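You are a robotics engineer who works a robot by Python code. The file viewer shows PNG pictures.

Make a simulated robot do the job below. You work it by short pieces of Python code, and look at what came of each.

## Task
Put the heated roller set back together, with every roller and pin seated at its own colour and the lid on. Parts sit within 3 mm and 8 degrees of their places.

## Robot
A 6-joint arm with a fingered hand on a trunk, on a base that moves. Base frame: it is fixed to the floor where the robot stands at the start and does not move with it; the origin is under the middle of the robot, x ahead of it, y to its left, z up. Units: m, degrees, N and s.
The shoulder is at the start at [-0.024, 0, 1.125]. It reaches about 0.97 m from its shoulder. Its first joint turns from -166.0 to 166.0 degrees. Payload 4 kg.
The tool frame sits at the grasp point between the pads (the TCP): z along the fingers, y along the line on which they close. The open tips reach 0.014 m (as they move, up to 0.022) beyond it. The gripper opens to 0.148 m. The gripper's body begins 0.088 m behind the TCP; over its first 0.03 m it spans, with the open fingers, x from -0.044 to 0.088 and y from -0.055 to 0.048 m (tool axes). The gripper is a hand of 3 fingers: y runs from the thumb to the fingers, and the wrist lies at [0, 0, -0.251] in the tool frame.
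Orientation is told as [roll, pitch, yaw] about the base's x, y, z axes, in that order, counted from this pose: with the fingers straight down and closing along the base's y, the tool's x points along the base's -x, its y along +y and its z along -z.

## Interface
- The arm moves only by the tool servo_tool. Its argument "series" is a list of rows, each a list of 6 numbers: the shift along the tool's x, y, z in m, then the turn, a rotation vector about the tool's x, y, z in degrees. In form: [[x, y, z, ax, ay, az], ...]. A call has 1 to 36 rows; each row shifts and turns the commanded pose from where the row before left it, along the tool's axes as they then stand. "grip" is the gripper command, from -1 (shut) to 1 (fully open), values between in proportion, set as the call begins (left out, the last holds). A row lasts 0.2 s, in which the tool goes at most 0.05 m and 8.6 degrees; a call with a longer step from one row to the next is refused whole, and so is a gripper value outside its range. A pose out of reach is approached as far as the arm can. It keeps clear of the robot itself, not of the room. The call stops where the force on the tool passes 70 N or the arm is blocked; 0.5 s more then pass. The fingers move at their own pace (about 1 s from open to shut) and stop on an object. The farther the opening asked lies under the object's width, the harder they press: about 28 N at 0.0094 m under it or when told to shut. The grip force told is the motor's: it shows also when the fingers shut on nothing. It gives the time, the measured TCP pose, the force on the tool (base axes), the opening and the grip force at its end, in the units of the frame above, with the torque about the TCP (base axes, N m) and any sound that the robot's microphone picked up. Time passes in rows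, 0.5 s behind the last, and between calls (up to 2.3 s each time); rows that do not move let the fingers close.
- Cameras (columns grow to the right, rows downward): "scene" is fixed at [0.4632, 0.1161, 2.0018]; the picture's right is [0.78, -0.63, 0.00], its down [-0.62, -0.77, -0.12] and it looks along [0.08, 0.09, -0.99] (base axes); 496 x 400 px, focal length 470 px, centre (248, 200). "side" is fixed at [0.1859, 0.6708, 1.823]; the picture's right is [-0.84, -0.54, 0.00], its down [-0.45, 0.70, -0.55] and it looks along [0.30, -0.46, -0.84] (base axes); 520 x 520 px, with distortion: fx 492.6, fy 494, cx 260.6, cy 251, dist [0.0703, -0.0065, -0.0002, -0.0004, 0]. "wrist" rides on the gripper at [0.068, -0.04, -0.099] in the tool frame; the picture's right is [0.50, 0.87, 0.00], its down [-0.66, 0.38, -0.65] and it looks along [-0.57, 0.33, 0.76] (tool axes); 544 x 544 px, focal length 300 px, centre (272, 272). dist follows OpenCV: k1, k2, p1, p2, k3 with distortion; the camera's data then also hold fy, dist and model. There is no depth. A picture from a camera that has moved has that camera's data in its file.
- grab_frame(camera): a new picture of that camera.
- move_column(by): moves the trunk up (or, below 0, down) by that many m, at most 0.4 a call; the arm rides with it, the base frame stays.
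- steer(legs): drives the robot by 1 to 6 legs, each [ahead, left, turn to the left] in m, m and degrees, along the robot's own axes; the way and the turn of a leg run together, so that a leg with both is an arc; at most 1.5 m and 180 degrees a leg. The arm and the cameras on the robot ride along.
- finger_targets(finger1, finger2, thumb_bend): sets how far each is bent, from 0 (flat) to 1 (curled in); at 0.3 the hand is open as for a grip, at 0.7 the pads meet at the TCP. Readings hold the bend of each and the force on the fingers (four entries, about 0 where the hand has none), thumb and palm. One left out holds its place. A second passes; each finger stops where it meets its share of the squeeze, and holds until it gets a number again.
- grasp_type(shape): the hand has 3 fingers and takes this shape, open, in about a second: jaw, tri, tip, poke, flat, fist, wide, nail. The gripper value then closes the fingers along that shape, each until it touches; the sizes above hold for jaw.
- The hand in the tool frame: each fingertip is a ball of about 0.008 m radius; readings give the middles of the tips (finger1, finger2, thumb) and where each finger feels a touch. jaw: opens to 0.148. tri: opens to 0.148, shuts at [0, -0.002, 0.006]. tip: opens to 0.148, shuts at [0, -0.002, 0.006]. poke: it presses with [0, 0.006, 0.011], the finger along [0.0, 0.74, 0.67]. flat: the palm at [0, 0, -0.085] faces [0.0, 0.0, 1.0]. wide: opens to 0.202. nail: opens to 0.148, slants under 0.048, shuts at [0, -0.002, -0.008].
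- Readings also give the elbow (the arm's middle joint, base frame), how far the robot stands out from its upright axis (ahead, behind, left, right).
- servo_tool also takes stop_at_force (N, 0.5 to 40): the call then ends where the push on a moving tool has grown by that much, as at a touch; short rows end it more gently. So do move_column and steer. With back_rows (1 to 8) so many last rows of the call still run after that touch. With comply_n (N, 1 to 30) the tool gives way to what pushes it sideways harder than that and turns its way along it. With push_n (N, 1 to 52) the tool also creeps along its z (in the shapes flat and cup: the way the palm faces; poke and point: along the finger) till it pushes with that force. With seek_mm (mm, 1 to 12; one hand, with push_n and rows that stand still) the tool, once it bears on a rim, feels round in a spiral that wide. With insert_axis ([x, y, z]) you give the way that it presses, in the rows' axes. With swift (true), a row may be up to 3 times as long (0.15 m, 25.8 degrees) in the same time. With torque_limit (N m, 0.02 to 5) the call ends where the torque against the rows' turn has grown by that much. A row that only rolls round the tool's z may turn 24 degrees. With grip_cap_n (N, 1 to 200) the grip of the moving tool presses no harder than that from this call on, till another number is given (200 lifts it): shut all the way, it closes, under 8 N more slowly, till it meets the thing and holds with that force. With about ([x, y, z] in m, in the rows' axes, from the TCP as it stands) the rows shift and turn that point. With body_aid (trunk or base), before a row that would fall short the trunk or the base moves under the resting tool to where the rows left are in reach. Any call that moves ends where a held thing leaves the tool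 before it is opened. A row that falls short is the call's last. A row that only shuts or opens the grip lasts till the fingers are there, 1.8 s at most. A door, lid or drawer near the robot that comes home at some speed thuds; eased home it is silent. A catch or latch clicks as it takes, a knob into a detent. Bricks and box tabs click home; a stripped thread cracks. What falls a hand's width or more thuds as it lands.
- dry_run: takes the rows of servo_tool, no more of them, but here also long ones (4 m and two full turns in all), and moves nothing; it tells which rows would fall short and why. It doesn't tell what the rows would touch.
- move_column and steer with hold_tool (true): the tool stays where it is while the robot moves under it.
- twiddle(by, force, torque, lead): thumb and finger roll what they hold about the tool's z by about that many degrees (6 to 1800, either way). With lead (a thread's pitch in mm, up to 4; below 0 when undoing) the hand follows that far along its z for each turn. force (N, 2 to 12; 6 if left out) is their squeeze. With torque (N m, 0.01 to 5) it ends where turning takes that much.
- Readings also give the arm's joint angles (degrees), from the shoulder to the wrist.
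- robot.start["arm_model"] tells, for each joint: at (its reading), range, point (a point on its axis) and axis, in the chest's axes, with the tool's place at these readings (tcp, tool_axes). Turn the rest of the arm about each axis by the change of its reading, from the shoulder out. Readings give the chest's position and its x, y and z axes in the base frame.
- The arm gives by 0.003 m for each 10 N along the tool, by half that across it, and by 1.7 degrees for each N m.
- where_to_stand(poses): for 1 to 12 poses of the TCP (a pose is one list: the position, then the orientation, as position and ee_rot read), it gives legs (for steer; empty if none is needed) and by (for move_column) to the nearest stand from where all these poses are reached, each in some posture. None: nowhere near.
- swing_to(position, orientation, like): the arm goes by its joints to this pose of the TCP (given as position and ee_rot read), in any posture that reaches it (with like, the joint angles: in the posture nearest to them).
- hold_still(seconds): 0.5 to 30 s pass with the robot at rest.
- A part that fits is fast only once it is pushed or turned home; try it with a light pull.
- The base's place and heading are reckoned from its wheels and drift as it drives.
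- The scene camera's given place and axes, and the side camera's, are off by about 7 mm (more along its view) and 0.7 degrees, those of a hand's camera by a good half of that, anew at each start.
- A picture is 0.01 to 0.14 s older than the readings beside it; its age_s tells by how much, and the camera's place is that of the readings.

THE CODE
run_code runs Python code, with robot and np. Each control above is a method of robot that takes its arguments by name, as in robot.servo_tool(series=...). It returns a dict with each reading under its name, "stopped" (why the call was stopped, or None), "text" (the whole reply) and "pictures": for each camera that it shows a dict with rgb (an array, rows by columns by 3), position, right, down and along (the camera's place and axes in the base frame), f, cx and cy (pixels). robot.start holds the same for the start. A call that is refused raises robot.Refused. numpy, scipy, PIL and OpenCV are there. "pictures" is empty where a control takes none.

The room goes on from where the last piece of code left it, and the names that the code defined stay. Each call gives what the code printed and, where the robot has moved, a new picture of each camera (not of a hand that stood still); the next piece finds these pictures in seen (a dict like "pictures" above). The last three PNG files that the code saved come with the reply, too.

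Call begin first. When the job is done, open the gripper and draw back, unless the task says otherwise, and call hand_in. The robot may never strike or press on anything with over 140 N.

Request:
begin()

```text
The code runs in /workdir/runs/start0.
time_s: 0.0
position: [0.4392, -0.1164, 1.0698]
ee_rot: [0.0, 0.0, 0.1]
wrist_force: [-0.1, 0.3, -0.2]
torque: [0.01, -0.03, -0.03]
finger_gap: 0.1477
grip_force: 0.1
shape: jaw
bend: [0.3, 0.3, 0.3]
finger forces: [0.0, 0.0, 0.0, 0.1, 0.0, 0.0]
fingertips: [[0.0713, 0.0414, 0.0058], [-0.0715, 0.0413, 0.0051], [-0.0003, -0.0819, 0.0053]]
joint angles: [15.1, 12.2, 0.0, 101.5, 2.3, 59.0, -106.1]
elbow: [0.1343, -0.0322, 1.4671]
trunk travel left (down, up): [-0.275, 0.042]
robot x, y, heading: [0.0007, -0.0002, -0.0]
stands out: [0.521, 0.278, 0.336, 0.26]
chest position: [-0.0539, -0.0001, 1.1297]
chest axes: [[0.9912, 0.0, -0.1322], [0.0, 1.0, 0.0], [0.1322, 0.0, 0.9912]]
at 0 s; pictures: scene, wrist, side
```

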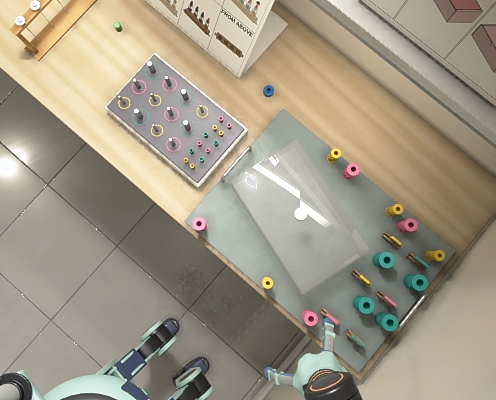

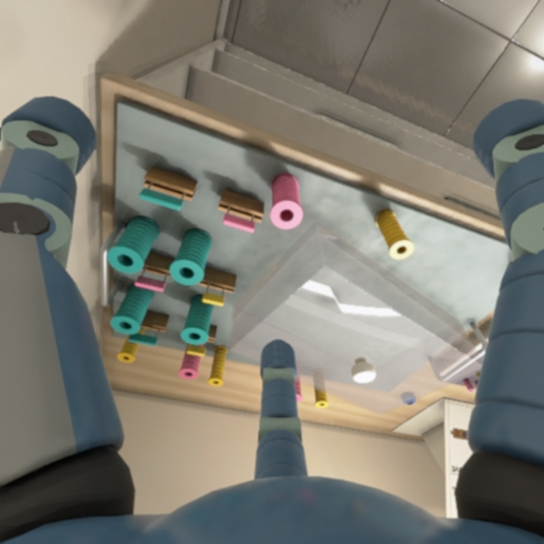

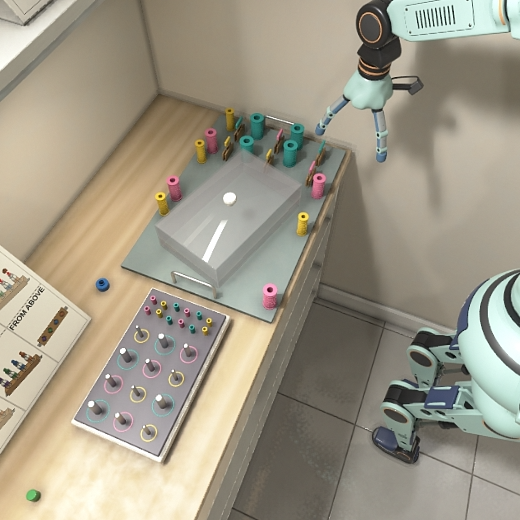

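```python
import cv2, json
from PIL import Image
print({k:(v if k!='pictures' else None) for k,v in robot.start.items()})
P=robot.start['pictures']
for k,v in P.items(): print(k,{a:b for a,b in v.items() if a!='rgb'})
def up(img,name,box=None,s=3):
    im=Image.fromarray(np.asarray(img).astype(np.uint8))
    if box: im=im.crop(box)
    im=im.resize((int(im.width*s),int(im.height*s)),Image.BICUBIC); im.save(name)
up(P['scene']['rgb'],'a.png',(90,30,470,390),3.5)
up(P['side']['rgb'],'b.png',(60,90,360,480),3.5)
up(P['wrist']['rgb'],'c.png',None,2.2)
```

```text
{'stopped': None, 'text': 'time_s: 0.0\nposition: [0.4392, -0.1164, 1.0698]\nee_rot: [0.0, 0.0, 0.1]\nwrist_force: [-0.1, 0.3, -0.2]\ntorque: [0.01, -0.03, -0.03]\nfinger_gap: 0.1477\ngrip_force: 0.1\nshape: jaw\nbend: [0.3, 0.3, 0.3]\nfinger forces: [0.0, 0.0, 0.0, 0.1, 0.0, 0.0]\nfingertips: [[0.0713, 0.0414, 0.0058], [-0.0715, 0.0413, 0.0051], [-0.0003, -0.0819, 0.0053]]\njoint angles: [15.1, 12.2, 0.0, 101.5, 2.3, 59.0, -106.1]\nelbow: [0.1343, -0.0322, 1.4671]\ntrunk travel left (down, up): [-0.275, 0.042]\nrobot x, y, heading: [0.0007, -0.0002, -0.0]\nstands out: [0.521, 0.278, 0.336, 0.26]\nchest position: [-0.0539, -0.0001, 1.1297]\nchest axes: [[0.9912, 0.0, -0.1322], [0.0, 1.0, 0.0], [0.1322, 0.0, 0.9912]]', 'time_s': 0.0, 'position': [0.4392, -0.1164, 1.0698], 'ee_rot': [0.0, 0.0, 0.1], 'wrist_force': [-0.1, 0.3, -0.2], 'torque': [0.01, -0.03, -0.03], 'finger_gap': 0.1477, 'grip_force': 0.1, 'shape': 'jaw', 'bend': [0.3, 0.3, 0.3], 'finger forces': [0.0, 0.0, 0.0, 0.1, 0.0, 0.0], 'fingertips': [[0.0713, 0.0414, 0.0058], [-0.0715, 0.0413, 0.0051], [-0.0003, -0.0819, 0.0053]], 'joint angles': [15.1, 12.2, 0.0, 101.5, 2.3, 59.0, -106.1], 'elbow': [0.1343, -0.0322, 1.4671], 'trunk travel left (down, up)': [-0.275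, 0.042], 'robot x, y, heading': [0.0007, -0.0002, -0.0], 'stands out': [0.521, 0.278, 0.336, 0.26], 'chest position': [-0.0539, -0.0001, 1.1297], 'chest axes': [[0.9912, 0.0, -0.1322], [0.0, 1.0, 0.0], [0.1322, 0.0, 0.9912]], 'pictures': None, 'arm_model': {'at': [15.07, 12.21, 0.0, 101.45, 2.3, 59.01, -106.12], 'range': [[-164.0, 164.0], [-84.0, 118.0], [0.0, 0.0], [2.0, 147.0], [-164.0, 164.0], [-115.0, 115.0], [-172.0, 172.0]], 'point': [[0.03, 0.0, -0.1675], [0.03, 0.0, 0.0], [0.0529, -0.0062, 0.1098], [0.1423, -0.0302, 0.3579], [0.2549, -0.0605, 0.3483], [0.4627, -0.1165, 0.254], [0.472, -0.1165, 0.1847]], 'axis': [[0.0, 0.0, -1.0], [0.2599, 0.9656, 0.0], [0.0, 0.0, 0.0], [0.2599, 0.9656, 0.0], [0.8845, -0.2381, -0.4013], [0.2753, 0.9607, 0.0368], [0.1325, 0.0, -0.9912]], 'slides': [False, False, False, False, False, False, False], 'tcp': [0.496, -0.1165, 0.0056], 'tool_axes': [[-0.9912, 0.0, -0.1325], [0.0, 1.0, 0.0], [0.1325, 0.0, -0.9912]]}}
scene {'position': array([0.4632, 0.1161, 2.0018]), 'right': array([ 0.7777, -0.6287,  0.    ]), 'down': array([-0.6241, -0.772 , -0.1202]), 'along': array([ 0.0755,  0.0934, -0.9928]), 'f': 469.8, 'cx': 248.0, 'cy': 200.0, 'age_s': 0.065}
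wrist {'position': array([ 0.3692, -0.1569,  1.1677]), 'right': array([-5.006e-01,  8.657e-01, -6.000e-04]), 'down': array([0.6545, 0.3788, 0.6543]), 'along': array([ 0.5667,  0.3271, -0.7563]), 'f': 300.0, 'cx': 272.0, 'cy': 272.0, 'age_s': 0.044}
side {'position': array([0.1859, 0.6708, 1.823 ]), 'right': array([-0.8434, -0.5373,  0.    ]), 'down': array([-0.4489,  0.7048, -0.5493]), 'along': array([ 0.2951, -0.4633, -0.8356]), 'f': 492.6, 'cx': 260.6, 'cy': 251.0, 'fy': 494.0, 'dist': array([ 0.0703, -0.0065, -0.0002, -0.0004,  0.    ]), 'model': 'radial', 'age_s': 0.076}
at 0 s; pictures: a.png, b.png, c.png
```

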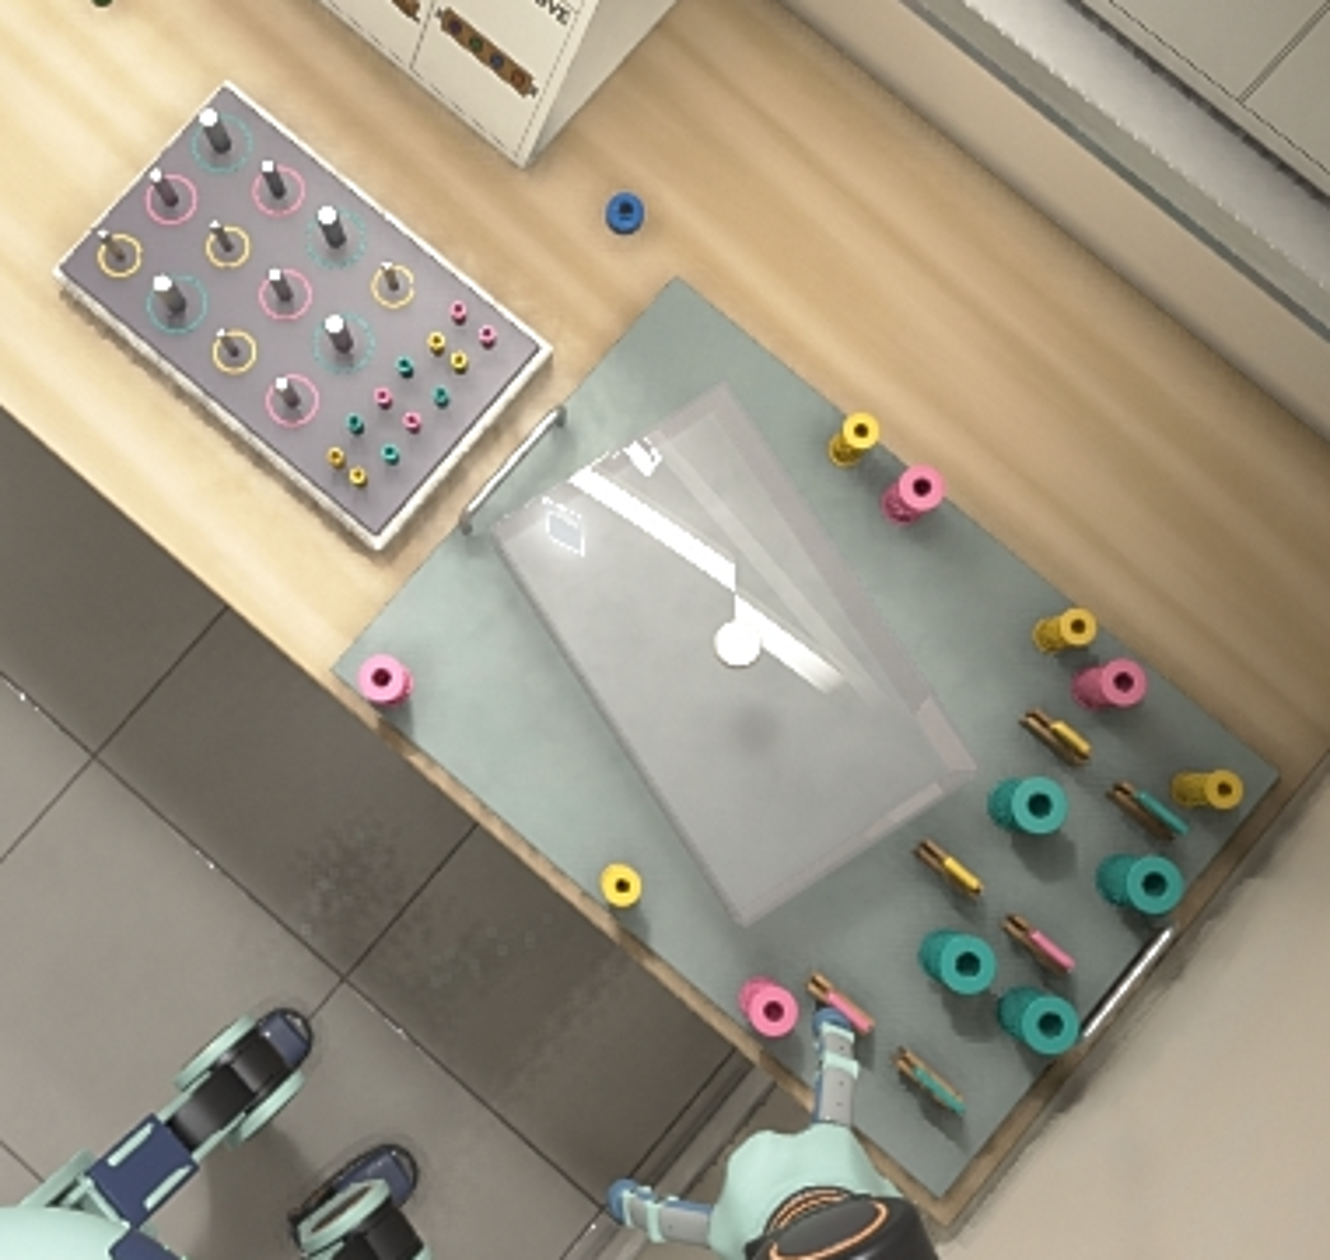

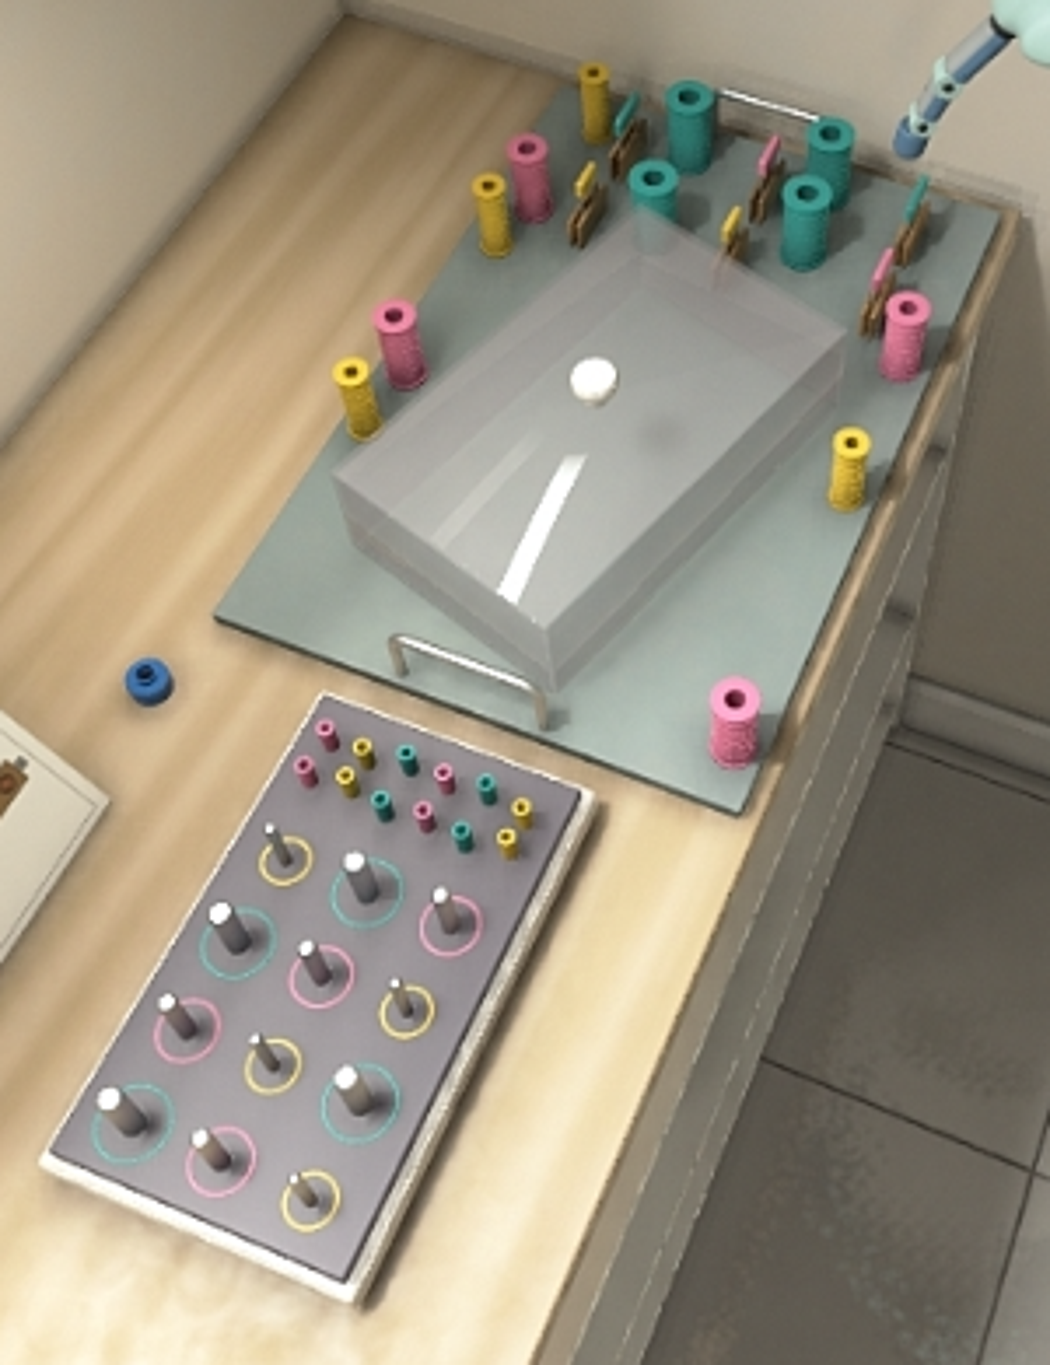

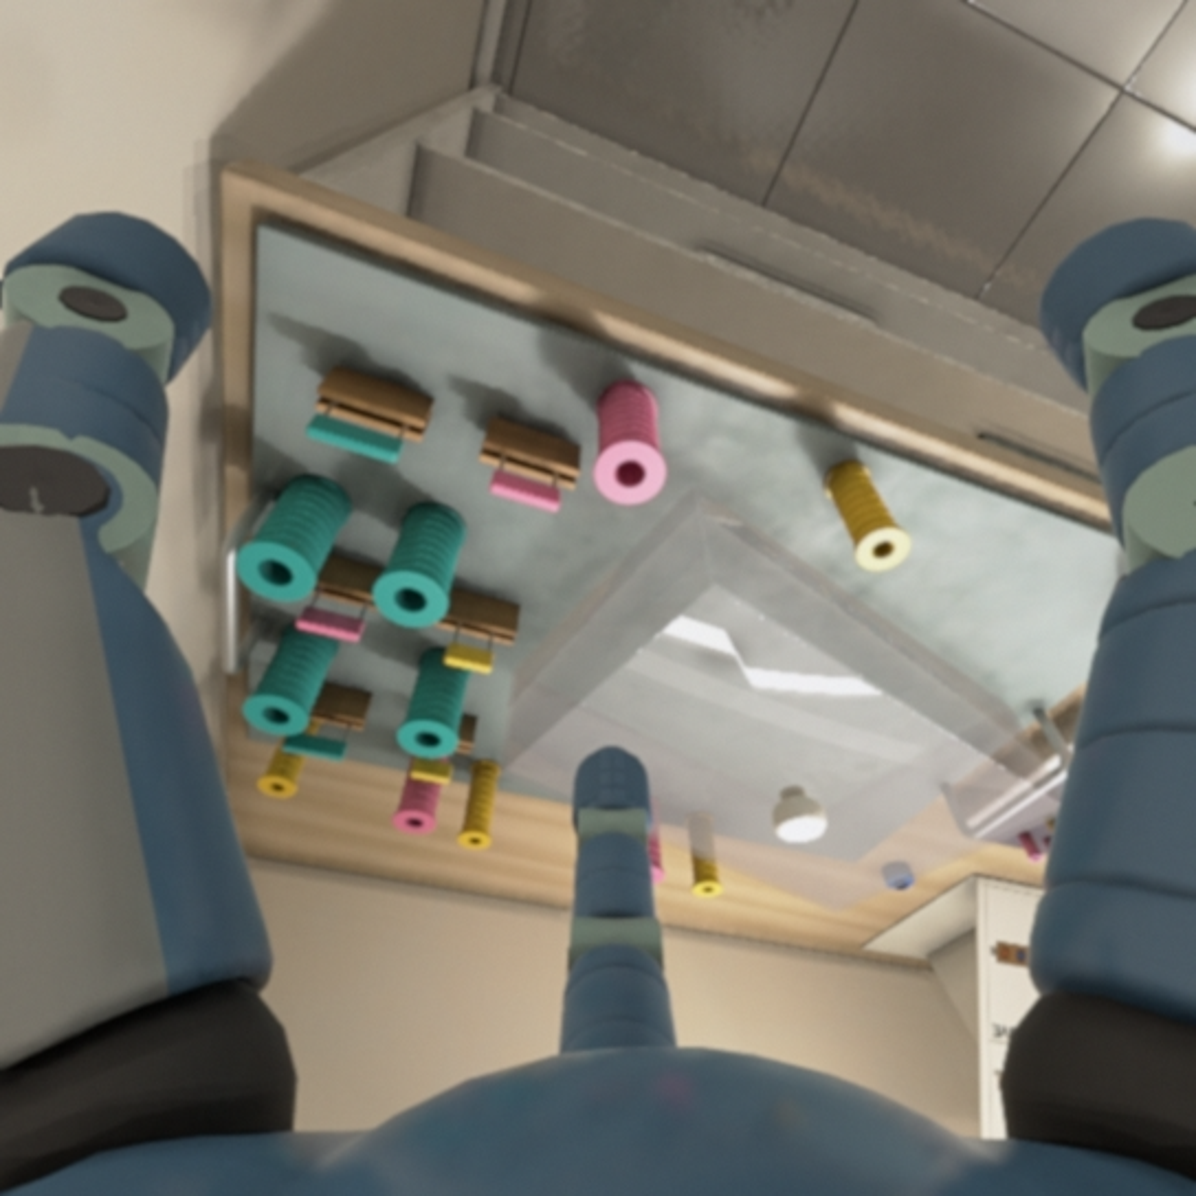

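```python
from scipy.spatial.transform import Rotation as Rot
def ray(c,u,v):
    fx=c['f']; fy=c.get('fy',fx)
    x=(u-c['cx'])/fx; y=(v-c['cy'])/fy
    if 'dist' in c:
        K=np.array([[fx,0,c['cx']],[0,fy,c['cy']],[0,0,1.]])
        x,y=cv2.undistortPoints(np.array([[[u,v]]],float),K,np.array(c['dist']))[0,0]
    d=x*np.array(c['right'])+y*np.array(c['down'])+np.array(c['along'])
    return np.array(c['position']),d/np.linalg.norm(d)
def proj(c,p):
    p=np.atleast_2d(p)-np.array(c['position'])
    z=p@np.array(c['along']); x=p@np.array(c['right'])/z; y=p@np.array(c['down'])/z
    fx=c['f']; fy=c.get('fy',fx)
    if 'dist' in c:
        k1,k2,p1,p2,k3=c['dist']; r2=x*x+y*y; k=1+k1*r2+k2*r2*r2+k3*r2**3
        x,y=x*k+2*p1*x*y+p2*(r2+2*x*x), y*k+p1*(r2+2*y*y)+2*p2*x*y
    return np.stack([c['cx']+fx*x,c['cy']+fy*y],-1)
def tri(rays):
    A=np.zeros((3,3));b=np.zeros(3)
    for o,d in rays:
        M=np.eye(3)-np.outer(d,d);A+=M;b+=M@o
    p=np.linalg.solve(A,b)
    return p,[float(np.linalg.norm(np.cross(p-o,d))) for o,d in rays]
def onz(c,u,v,z):
    o,d=ray(c,u,v); return o+d*(z-o[2])/d[2]
sc=lambda u,v:(90+u/3.5,30+v/3.5)
sd=lambda u,v:(60+u/3.5,90+v/3.5)
wr=lambda u,v:(u/2.2,v/2.2)
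pts={'P1':((381,678),(735,698),None),'Y1':((621,885),(851,442),(882,548)),'P2':((773,1011),(908,307),(630,473)),
'T1':((967,963),(807,191),(411,598)),'T2':((1050,1024),(831,132),(276,570)),'T3':((1039,804),(654,177),(428,739)),'T4':((1154,884),(690,96),(276,715)),
'Y2':((861,431),(351,372),(707,889)),'P3':((922,487),(395,315),None),'Y3':((1077,626),(488,186),(474,841)),'P4':((1123,682),(528,148),(415,822)),'Y4':((1223,789),(594,73),(277,787)),
'knob':((738,643),(593,378),(801,827)),'postT_a':((209,119),(110,1098),None),'postT_b':((335,326),(355,861),None),'postT_c':((162,286),(346,1077),None),'postT_d':((327,214),(222,913),None),
'ringT_a':((221,144),(132,1123),None),'ringP':((292,400),(451,925),None),'ringY':((119,255),(310,1201),None),
'sleeveY':((358,475),(521,806),None),'sleeveP':((487,334),(325,728),None),
'trayc1':((678,277),(216,617),None),'trayc2':((333,669),(741,810),None),'trayc3':((941,1194),(1004,210),(258,225)),
'basec1':((552,349),(324,694),None),'basec2':((377,548),(596,793),None),'basec3':((54,272),(356,1302),None),'basec4':((226,82),(41,1160),None),
'blue':((625,209),(146,670),(901,881))}
for k,(a,b,c) in pts.items():
    r=[ray(P['scene'],*sc(*a)),ray(P['side'],*sd(*b))]
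    p,e=tri(r); s=f"{k} {p.round(4)} {np.round(e,4)}"
    if c:
        p,e=tri(r+[ray(P['wrist'],*wr(*c))]); s+=f" | {p.round(4)} {np.round(e,4)}"
    print(s)
print([m for m in dir(robot) if not m.startswith('_')])
```

```text
P1 [0.4277 0.2464 0.9375] [0.0048 0.0048]
Y1 [0.4647 0.0458 0.9352] [0.0045 0.0045] | [0.4634 0.0437 0.9284] [0.0028 0.0071 0.0044]
P2 [ 0.4898 -0.0761  0.9337] [0.0045 0.0045] | [ 0.4879 -0.077   0.9294] [0.0028 0.0069 0.0051]
T1 [ 0.6038 -0.1309  0.9356] [0.0033 0.0033] | [ 0.6034 -0.1331  0.9264] [0.0019 0.0071 0.0065]
T2 [ 0.6201 -0.1931  0.9341] [0.0033 0.0033] | [ 0.6201 -0.1955  0.9247] [0.0024 0.007  0.0067]
T3 [ 0.7049 -0.0845  0.9343] [0.0026 0.0026] | [ 0.7056 -0.0861  0.9257] [0.0017 0.0061 0.0058]
T4 [ 0.7288 -0.1694  0.9337] [0.0025 0.0025] | [ 0.7301 -0.1714  0.9246] [0.002  0.0061 0.0061]
Y2 [0.7739 0.1748 0.9351] [0.0028 0.0028] | [0.7756 0.174  0.9263] [0.0016 0.0059 0.0046]
P3 [0.7802 0.1205 0.9359] [0.0023 0.0023]
Y3 [ 0.8001 -0.013   0.9339] [0.0027 0.0027] | [ 0.8018 -0.0145  0.9253] [0.0018 0.0058 0.0049]
P4 [ 0.7988 -0.0596  0.9337] [0.0023 0.0023] | [ 0.8003 -0.0608  0.9251] [0.0015 0.0059 0.006 ]
Y4 [ 0.8039 -0.1524  0.9325] [0.0025 0.0025] | [ 0.8057 -0.1541  0.924 ] [0.0021 0.0057 0.0056]
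knob [0.6156 0.118  0.9747] [0.0036 0.0036] | [0.6155 0.1172 0.9687] [0.0023 0.0058 0.004 ]
postT_a [0.5689 0.611  0.9497] [0.0036 0.0036]
postT_b [0.5475 0.4473 0.9458] [0.004 0.004]
postT_c [0.4759 0.5405 0.9478] [0.0049 0.0049]
postT_d [0.5888 0.5092 0.9483] [0.0023 0.0023]
ringT_a [0.5688 0.6114 0.9073] [0.004 0.004]
ringP [0.4959 0.4379 0.9033] [0.004 0.004]
ringY [0.466  0.5926 0.9069] [0.0043 0.0043]
sleeveY [0.4986 0.3645 0.9221] [0.0043 0.0043]
sleeveP [0.6253 0.3856 0.922 ] [0.0036 0.0036]
trayc1 [0.7629 0.3447 0.8698] [0.0018 0.0018]
trayc2 [0.4027 0.2793 0.8737] [0.004 0.004]
trayc3 [ 0.499  -0.2494  0.8726] [0.0015 0.0015] | [ 0.4966 -0.2494  0.8684] [0.0023 0.005  0.0068]
basec1 [0.6583 0.357  0.8875] [0.003 0.003]
basec2 [0.4777 0.3233 0.8902] [0.0037 0.0037]
basec3 [0.4219 0.6168 0.8916] [0.0025 0.0025]
basec4 [0.5996 0.6491 0.898 ] [0.0035 0.0035]
blue [0.7611 0.4029 0.8887] [0.0027 0.0027] | [0.765  0.4034 0.8712] [0.0028 0.0088 0.0071]
['Refused', 'start']
at 0 s; pictures: none, as the robot has not moved
```

```python
R0=np.diag([-1.,1,-1])
def Rof(e): return Rot.from_euler('xyz',e,degrees=True).as_matrix()@R0
def eof(R): return Rot.from_matrix(R@R0.T).as_euler('xyz',degrees=True)
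S=dict(robot.start)
def keep(r):
    global S
    S=r; return r
def brief(r=None):
    r=r or S
    print('t',r['time_s'],'p',r['position'],'e',r['ee_rot'],'F',r['wrist_force'],'T',r['torque'],'gap',r['finger_gap'],'gf',r['grip_force'],'stop',r['stopped'])
Z6=[0,0,0,0,0,0]
imgs=[]
for g in [0.5,0,-0.3,-0.5,-0.7,-0.85,-1]:
    r=keep(robot.servo_tool(series=[Z6]*3,grip=g))
    print(g,r['finger_gap'],r['bend'],r['fingertips'],r['grip_force'],r['position'],list(r['pictures']))
    imgs.append(r['pictures'])
print(r['text'])
print({k:v for k,v in r['pictures']['wrist'].items() if k!='rgb'})
```

```text
0.5 0.1066 [0.4, 0.4, 0.41] [[0.0542, 0.0317, 0.006], [-0.0539, 0.0316, 0.0061], [-0.0002, -0.0627, 0.0063]] 0.1 [0.4392, -0.1164, 1.0698] []
0 0.0736 [0.5, 0.5, 0.5] [[0.0391, 0.0219, 0.0054], [-0.0393, 0.0218, 0.0065], [-0.0003, -0.0453, 0.0062]] 0.0 [0.4392, -0.1164, 1.0698] []
-0.3 0.0524 [0.57, 0.57, 0.56] [[0.0287, 0.0157, 0.0052], [-0.0292, 0.0166, 0.0048], [-0.0004, -0.0342, 0.0061]] 0.1 [0.4392, -0.1164, 1.0698] []
-0.5 0.0381 [0.6, 0.6, 0.6] [[0.023, 0.0128, 0.0055], [-0.0228, 0.0134, 0.006], [0.0006, -0.0263, 0.0064]] 0.2 [0.4392, -0.1164, 1.0698] []
-0.7 0.0199 [0.66, 0.66, 0.65] [[0.0141, 0.0077, 0.0048], [-0.0144, 0.0085, 0.0052], [0.0003, -0.0176, 0.0061]] 0.1 [0.4392, -0.1164, 1.0697] []
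-0.85 0.0105 [0.67, 0.67, 0.67] [[0.011, 0.0069, 0.0062], [-0.0116, 0.0077, 0.0059], [0.0009, -0.0139, 0.0057]] 0.0 [0.4392, -0.1164, 1.0697] []
-1 0.0 [0.71, 0.71, 0.7] [[0.0057, 0.0043, 0.0063], [-0.0047, 0.0044, 0.0064], [0.0, -0.0035, 0.0062]] 27.7 [0.4392, -0.1164, 1.0698] []
time_s: 9.6
position: [0.4392, -0.1164, 1.0698]
ee_rot: [0.0, 0.0, 0.1]
wrist_force: [-0.3, -0.1, -0.5]
mean force: [-0.05, -0.02, -0.05]
torque: [0.0, 0.01, 0.01]
finger_gap: 0.0
grip_force: 27.7
shape: jaw
bend: [0.71, 0.71, 0.7]
finger forces: [0.0, 0.2, 0.1, 0.1, 0.1, 0.0]
fingertips: [[0.0057, 0.0043, 0.0063], [-0.0047, 0.0044, 0.0064], [0.0, -0.0035, 0.0062]]
joint angles: [15.1, 12.2, 0.0, 101.5, 2.3, 59.0, -106.1]
elbow: [0.1343, -0.0322, 1.4671]
joints allow a turn about the tool's z of: [270.0, -60.0]
trunk travel left (down, up): [-0.275, 0.042]
robot x, y, heading: [0.0007, -0.0002, -0.0]
stands out: [0.491, 0.278, 0.336, 0.26]
chest position: [-0.0539, -0.0001, 1.1297]
chest axes: [[0.9912, 0.0, -0.1322], [0.0, 1.0, 0.0], [0.1322, 0.0, 0.9912]]
Traceback (most recent call last):
  File "code3", line 19, in <module>
    print({k:v for k,v in r['pictures']['wrist'].items() if k!='rgb'})
                          ~~~~~~~~~~~~~^^^^^^^^^
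KeyError: 'wrist'
at 10 s; pictures: scene, wrist, side
```

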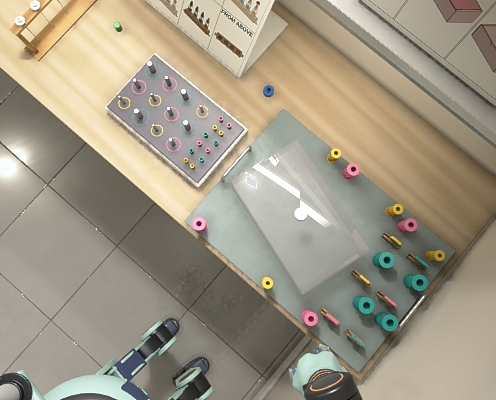

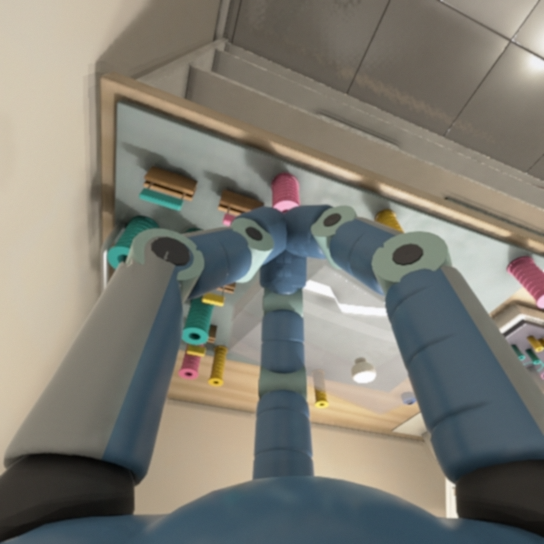

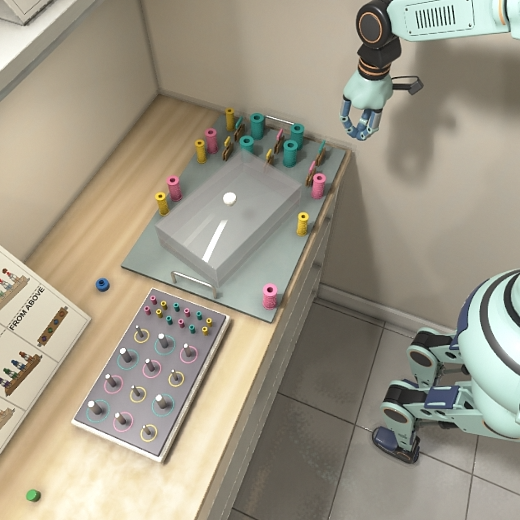

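```python
def grab(cam):
    r=robot.grab_frame(camera=cam); return r['pictures'][cam]
r=robot.grab_frame(camera='wrist'); print(r['text'], {k:v for k,v in r['pictures']['wrist'].items() if k!='rgb'})
tiles=[];HP={}
for shape in ['jaw','tri','tip','nail']:
    keep(robot.grasp_type(shape=shape))
    for g in [-0.45,-0.85]:
        r=keep(robot.servo_tool(series=[Z6]*3,grip=g))
        print(shape,g,r['finger_gap'],r['bend'],r['fingertips'])
        w=grab('wrist'); s=grab('side'); HP[shape,g]=(w,s,r)
        tiles.append((w['rgb'],cv2.resize(s['rgb'][50:160,315:425],(440,440),interpolation=cv2.INTER_CUBIC)))
Image.fromarray(np.vstack([np.hstack([t[0] for t in tiles[i::2]]) for i in range(2)])).save('a.png')
Image.fromarray(np.vstack([np.hstack([t[1] for t in tiles[i::2]]) for i in range(2)])).save('b.png')
```

```text
taken {'position': array([ 0.3692, -0.1569,  1.1677]), 'right': array([-5.005e-01,  8.658e-01, -6.000e-04]), 'down': array([0.6545, 0.3788, 0.6543]), 'along': array([ 0.5667,  0.327 , -0.7563]), 'f': 300.0, 'cx': 272.0, 'cy': 272.0, 'age_s': 0.045}
jaw -0.45 0.0408 [0.59, 0.59, 0.59] [[0.0243, 0.0147, 0.0057], [-0.024, 0.014, 0.0055], [-0.0003, -0.0287, 0.0056]]
jaw -0.85 0.0115 [0.67, 0.67, 0.67] [[0.0112, 0.006, 0.0056], [-0.0126, 0.0065, 0.006], [-0.0005, -0.0129, 0.0055]]
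tri -0.45 0.0403 [0.6, 0.6, 0.59] [[0.0243, 0.0141, 0.0062], [-0.0244, 0.0141, 0.0057], [-0.0005, -0.0283, 0.0054]]
tri -0.85 0.0096 [0.67, 0.67, 0.67] [[0.0109, 0.0061, 0.0066], [-0.011, 0.0058, 0.0064], [0.0005, -0.0131, 0.0055]]
tip -0.45 0.0401 [0.6, 0.6, 0.59] [[0.0242, 0.0145, 0.0065], [-0.0242, 0.0136, 0.0063], [-0.0002, -0.0285, 0.0055]]
tip -0.85 0.0113 [0.68, 0.68, 0.67] [[0.0108, 0.0064, 0.0055], [-0.0111, 0.007, 0.0064], [0.0003, -0.0126, 0.0065]]
nail -0.45 0.038 [0.63, 0.63, 0.52] [[0.0241, 0.0141, -0.0076], [-0.0238, 0.0138, -0.0076], [-0.0004, -0.0288, -0.0077]]
nail -0.85 0.0107 [0.72, 0.72, 0.6] [[0.011, 0.0071, -0.0082], [-0.0113, 0.0071, -0.0083], [0.0003, -0.0131, -0.0078]]
at 31 s; pictures: scene, wrist, side, b.png
```

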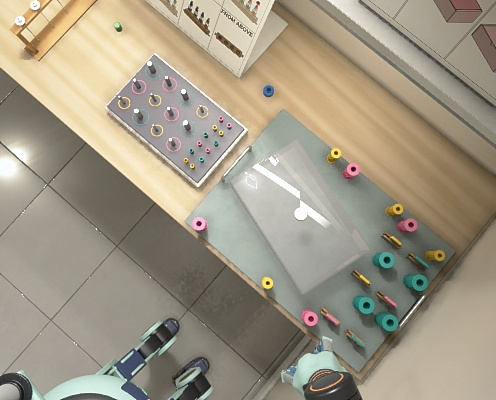

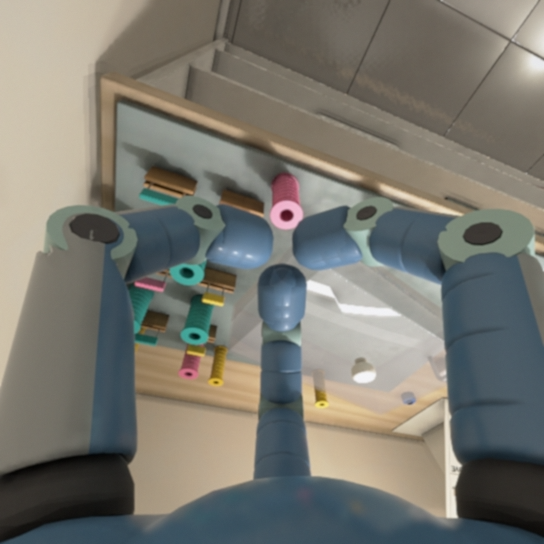

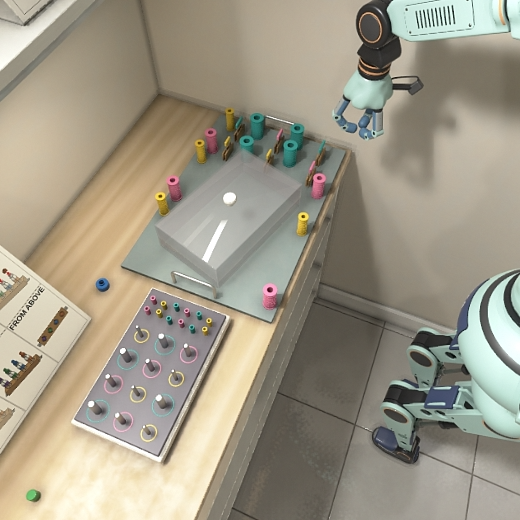

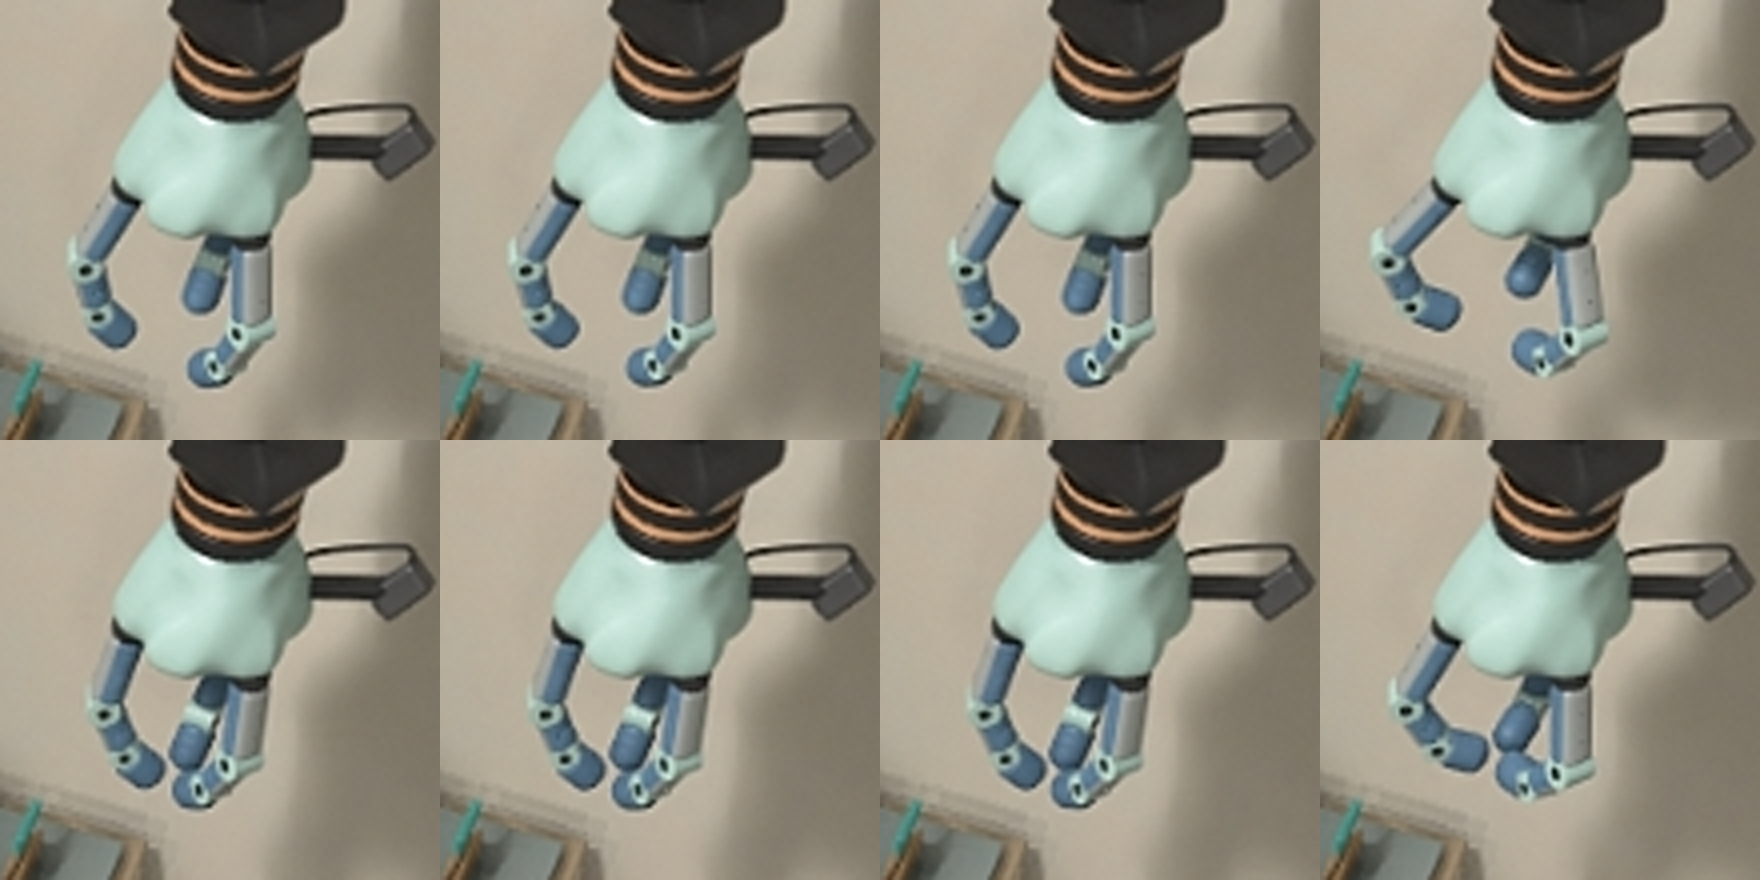

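```python
up(np.hstack([HP['jaw',-0.45][0]['rgb'][150:480],HP['jaw',-0.85][0]['rgb'][150:480]]),'a.png',None,1.7)
```

```text
at 31 s; pictures: a.png
```

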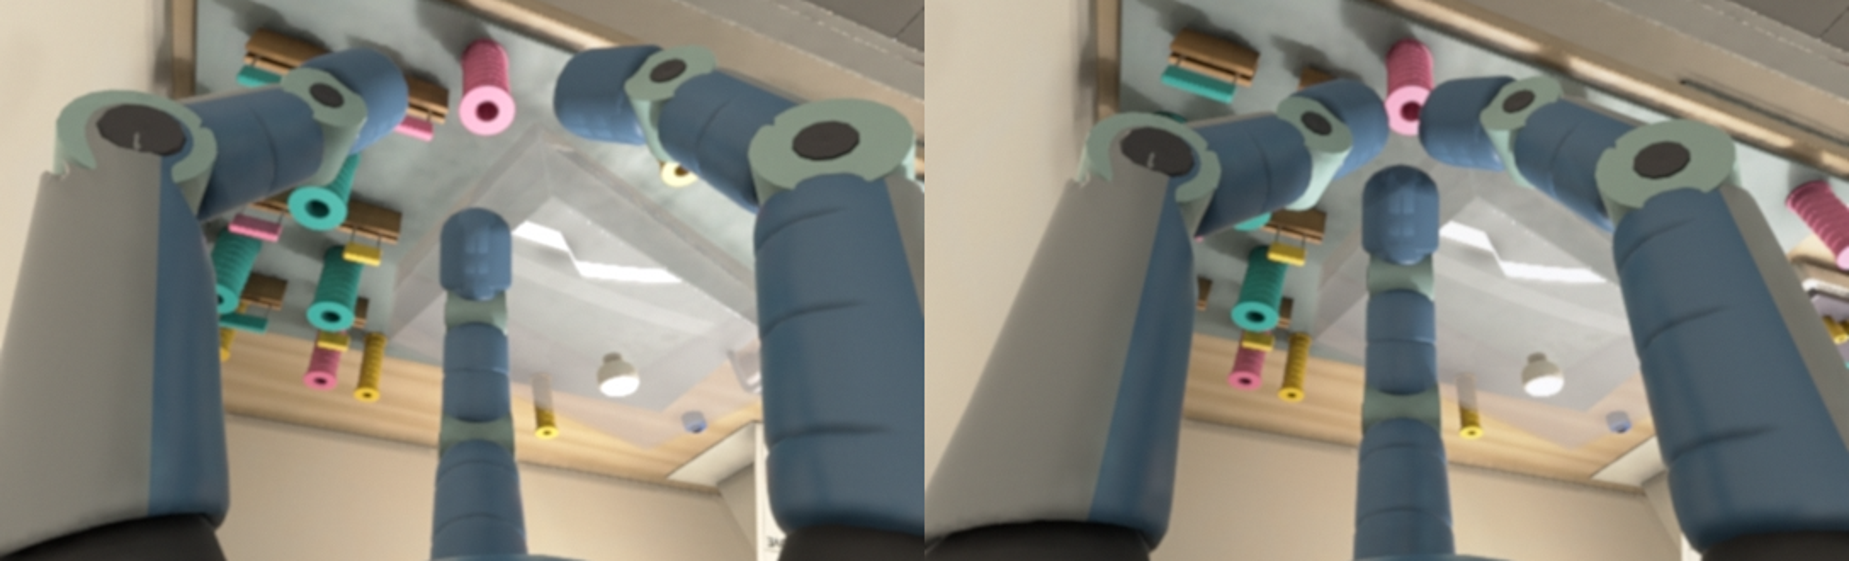

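```python
def camtool(c,r):
    R=Rof(r['ee_rot']); p=np.array(r['position'])
    return dict(position=R.T@(c['position']-p),right=R.T@c['right'],down=R.T@c['down'],along=R.T@c['along'],f=c['f'],cx=c['cx'],cy=c['cy'])
ct=camtool(HP['jaw',-0.45][0],HP['jaw',-0.45][2]); print(ct)
def onplane(c,u,v,n,d0):
    o,d=ray(c,u,v); return o+d*(d0-o@n)/(d@n)
for g,off,th,f1 in [(-0.45,0,[(141,128),(326,96)],[(826,140),(668,70)]),(-0.85,925,[(1157,151),(1316,123)],[(1661,159),(1519,100)])]:
    for u,v in th: 
        p=onplane(ct,(u-off)/1.7,v/1.7+150,np.array([1,0,0.]),0.008); print(g,'th',p.round(4))
    for u,v in f1: 
        p=onplane(ct,(u-off)/1.7,v/1.7+150,np.array([.5,-.866,0.]),0.008); print(g,'f1',round(p@[.866,.5,0],4),p[2].round(4))
    print(proj(ct,np.array(HP['jaw',g][2]['fingertips'])))
keep(robot.grasp_type(shape='jaw'))
poses=[[0.806,-0.154,0.92,0,0,0],[0.806,-0.154,1.02,0,0,0],[0.569,0.611,0.95,0,0,0],[0.569,0.611,1.05,0,0,0],[0.428,0.246,0.92,0,0,0],[0.428,0.246,1.05,0,0,0],[0.466,0.593,1.03,0,0,0],[0.49,-0.2,0.9,0,0,0],[0.78,0.17,1.03,0,0,0]]
print(robot.where_to_stand(poses=poses)['text'])
```

```text
{'position': array([ 0.07007058, -0.04037777, -0.0979    ]), 'right': array([4.99088307e-01, 8.66572393e-01, 6.00000000e-04]), 'down': array([-0.65516013,  0.37765711, -0.6543    ]), 'along': array([-0.56726986,  0.32601042,  0.7563    ]), 'f': 300.0, 'cx': 272.0, 'cy': 272.0}
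-0.45 th [ 0.008  -0.0626 -0.0296]
-0.45 th [ 0.008  -0.0391  0.0022]
-0.45 f1 0.0656 -0.0354
-0.45 f1 0.0533 -0.0001
[[333.20933174 230.29513692]
 [272.47179343 301.16319014]
 [210.6752208  229.69162675]]
-0.85 th [ 0.008  -0.0496 -0.0265]
-0.85 th [ 0.008  -0.0237  0.0036]
-0.85 f1 0.0543 -0.0322
-0.85 f1 0.0377 0.0016
[[297.71965998 244.46951681]
 [270.77534684 280.27888682]
 [245.23549548 245.95493077]]
legs: None
by: None
at 32 s; pictures: scene, wrist, side
```

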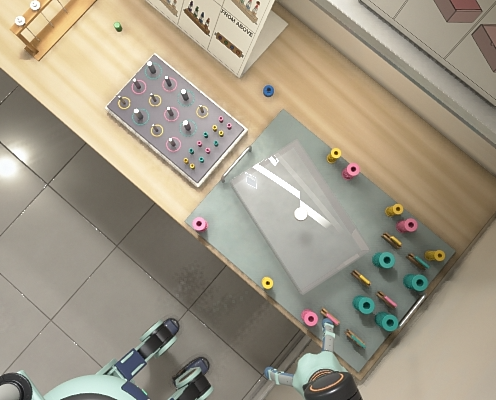

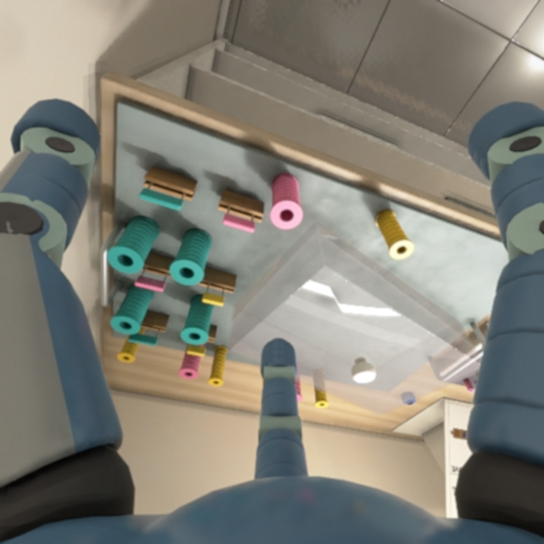

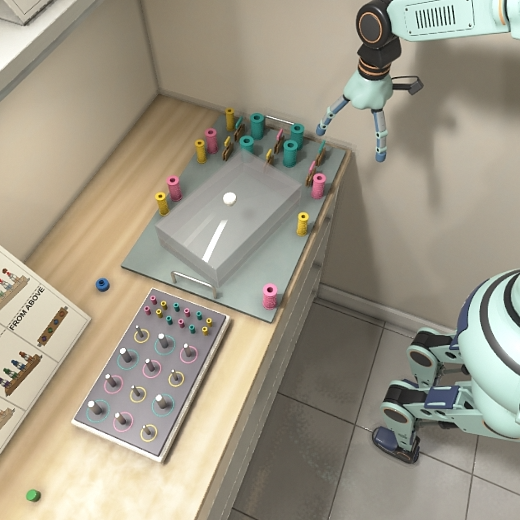

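```python
from scipy.optimize import least_squares
AM=robot.start['arm_model']
def fk(q,chest_p,chest_ax,full=False):
    R=np.eye(3);t=np.zeros(3);pts=[]
    for i in range(7):
        a=np.array(AM['axis'][i]);p=np.array(AM['point'][i])
        pts.append(R@p+t)
        if np.linalg.norm(a)<0.5: continue
        Ri=Rot.from_rotvec(a/np.linalg.norm(a)*np.radians(q[i]-AM['at'][i])).as_matrix()
        t=t+R@(p-Ri@p);R=R@Ri
    C=np.array(chest_ax).T
    p=C@(R@np.array(AM['tcp'])+t)+chest_p
    Rt=C@R@np.array(AM['tool_axes']).T
    if full: return p,Rt,[C@x+chest_p for x in pts]
    return p,Rt
print(fk(S['joint angles'],S['chest position'],S['chest axes'],True))
lo=np.array([r[0] for r in AM['range']]);hi=np.array([r[1] for r in AM['range']]);idx=[0,1,3,4,5,6]
def ik(p,R,q0=None,cp=None,ca=None):
    q0=np.array(q0 if q0 is not None else S['joint angles'],float);cp=S['chest position'] if cp is None else cp;ca=S['chest axes'] if ca is None else ca
    def f(x):
        q=np.zeros(7);q[idx]=x;pp,RR=fk(q,cp,ca)
        return np.r_[(pp-p)*10,Rot.from_matrix(RR@R.T).as_rotvec()]
    s=least_squares(f,np.clip(q0[idx],lo[idx]+.01,hi[idx]-.01),bounds=(lo[idx],hi[idx]))
    q=np.zeros(7);q[idx]=s.x
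    return q,np.linalg.norm(s.fun)
for z in [0.9,1.0,1.1]:
    for x in [0.2,0.25,0.3,0.4,0.6,0.65,0.68,0.7]:
        q,e=ik(np.array([x,0,z]),R0); print(z,x,q.round(0),round(e,3))
# feet / knees
for nm,a,b in [('foot',(177,320),(374,428)),('kneeL',(168,327),(378,420)),('kneeR',(197,366),(410,349))]:
    print(nm,tri([ray(P['scene'],*a),ray(P['side'],*b)]))
for sub in [poses[:2],poses[2:4],poses[:4],[poses[0],poses[2]],poses[2:7]]:
    print(robot.where_to_stand(poses=sub)['text'])
```

```text
(array([ 0.4388032 , -0.11693593,  1.07004668]), array([[-9.99992548e-01,  8.32270516e-04,  1.47605062e-03],
       [ 8.31731370e-04,  9.99999579e-01, -3.88219998e-04],
       [-1.47637311e-03, -3.86976390e-04, -9.99992819e-01]]), [array([-4.63075e-02, -1.00000e-04,  9.59708e-01]), array([-2.416400e-02, -1.000000e-04,  1.125734e+00]), array([ 0.01302903, -0.006307  ,  1.23154736]), array([ 0.13438935, -0.03034253,  1.4656686 ]), array([ 0.24473932, -0.06070408,  1.44138922]), array([ 0.43833932, -0.11683856,  1.32066263]), array([ 0.43847843, -0.11686573,  1.25074313])])
0.9 0.2 [ -0.  10.   0. 147.   0.  26. -90.] 0.201
0.9 0.25 [ -0.   9.   0. 147.  -0.  17. -90.] 0.013
0.9 0.3 [ -0.  13.   0. 139.  -0.  20. -90.] 0.0
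0.9 0.4 [ -0.  22.   0. 120.  -0.  30. -90.] 0.0
0.9 0.6 [ -0.  45.   0.  73.  -0.  54. -90.] 0.0
0.9 0.65 [ -0.  54.   0.  55.  -0.  64. -90.] 0.0
0.9 0.68 [ -0.  62.   0.  39.  -0.  72. -90.] 0.0
0.9 0.7 [ -0.  75.   0.  12.  -0.  86. -90.] 0.002
1.0 0.2 [ -0. -12.   0. 147.  -0.  42. -90.] 0.093
1.0 0.25 [ -0.  -8.   0. 143.  -0.  38. -90.] 0.0
1.0 0.3 [ -0.  -2.   0. 135.  -0.  39. -90.] 0.0
1.0 0.4 [ -0.  11.   0. 117.  -0.  45. -90.] 0.0
1.0 0.6 [ -0.  38.   0.  69.  -0.  65. -90.] 0.0
1.0 0.65 [ -0.  48.   0.  50.  -0.  75. -90.] 0.0
1.0 0.68 [ -0.  58.   0.  30.  -0.  84. -90.] 0.0
1.0 0.7 [ -0.  67.   0.  12.  -0.  91. -90.] 0.04
1.1 0.2 [ -0. -28.   0. 140.  -0.  60. -90.] 0.0
1.1 0.25 [ -0. -19.   0. 134.  -0.  58. -90.] 0.0
1.1 0.3 [ -0. -12.   0. 126.  -0.  58. -90.] 0.0
1.1 0.4 [ -0.   3.   0. 109.  -0.  61. -90.] 0.0
1.1 0.6 [ -0.  34.   0.  59.  -0.  79. -90.] 0.0
1.1 0.65 [ -0.  48.   0.  34.  -0.  91. -90.] 0.0
1.1 0.68 [ -0.  59.   0.  12.  -0.  99. -90.] 0.058
1.1 0.7 [ -0.  59.   0.  12.  -0.  95. -90.] 0.13
foot (array([0.08841102, 0.10103738, 0.08109587]), [0.003476215903145163, 0.003476215903145229])
kneeL (array([0.08417732, 0.10865833, 0.21281384]), [0.015920572170218385, 0.015920572170218437])
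kneeR (array([ 0.11453963, -0.05287869,  0.42043661]), [0.0019142628080074866, 0.001914262808007539])
legs: [[0.15, 0.0, 0.0], [0.0, 0.0, 90.0]]
by: 0.0
legs: [[0.075, 0.45, 0.0]]
by: 0.0
legs: None
by: None
legs: None
by: None
legs: [[0.075, 0.375, 0.0]]
by: 0.0
at 32 s; pictures: scene, wrist, side
```

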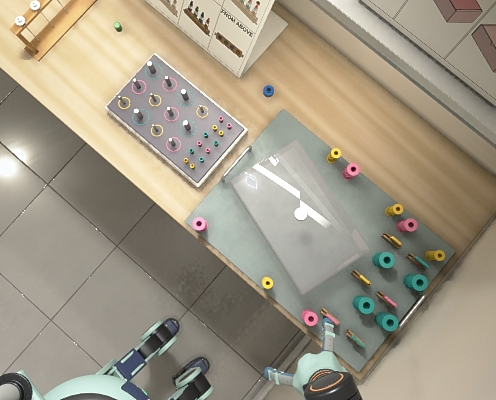

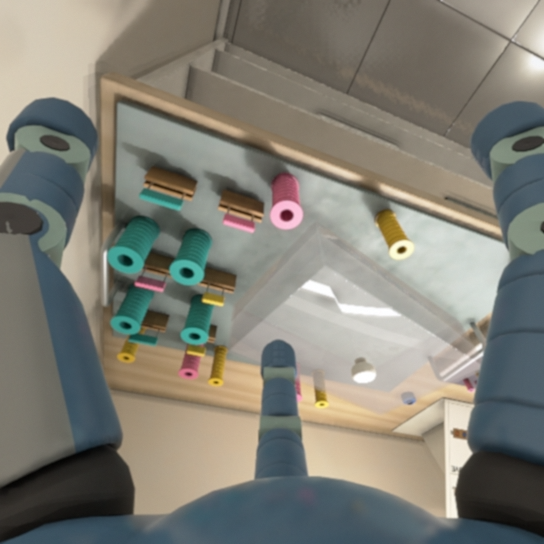

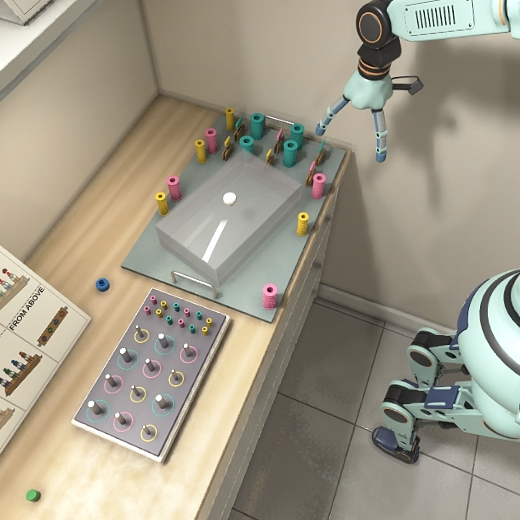

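```python
up(seen['scene']['rgb'],'a.png',None,2.5)
up(seen['side']['rgb'],'b.png',None,2.3)
```

```text
at 32 s; pictures: a.png, b.png
```

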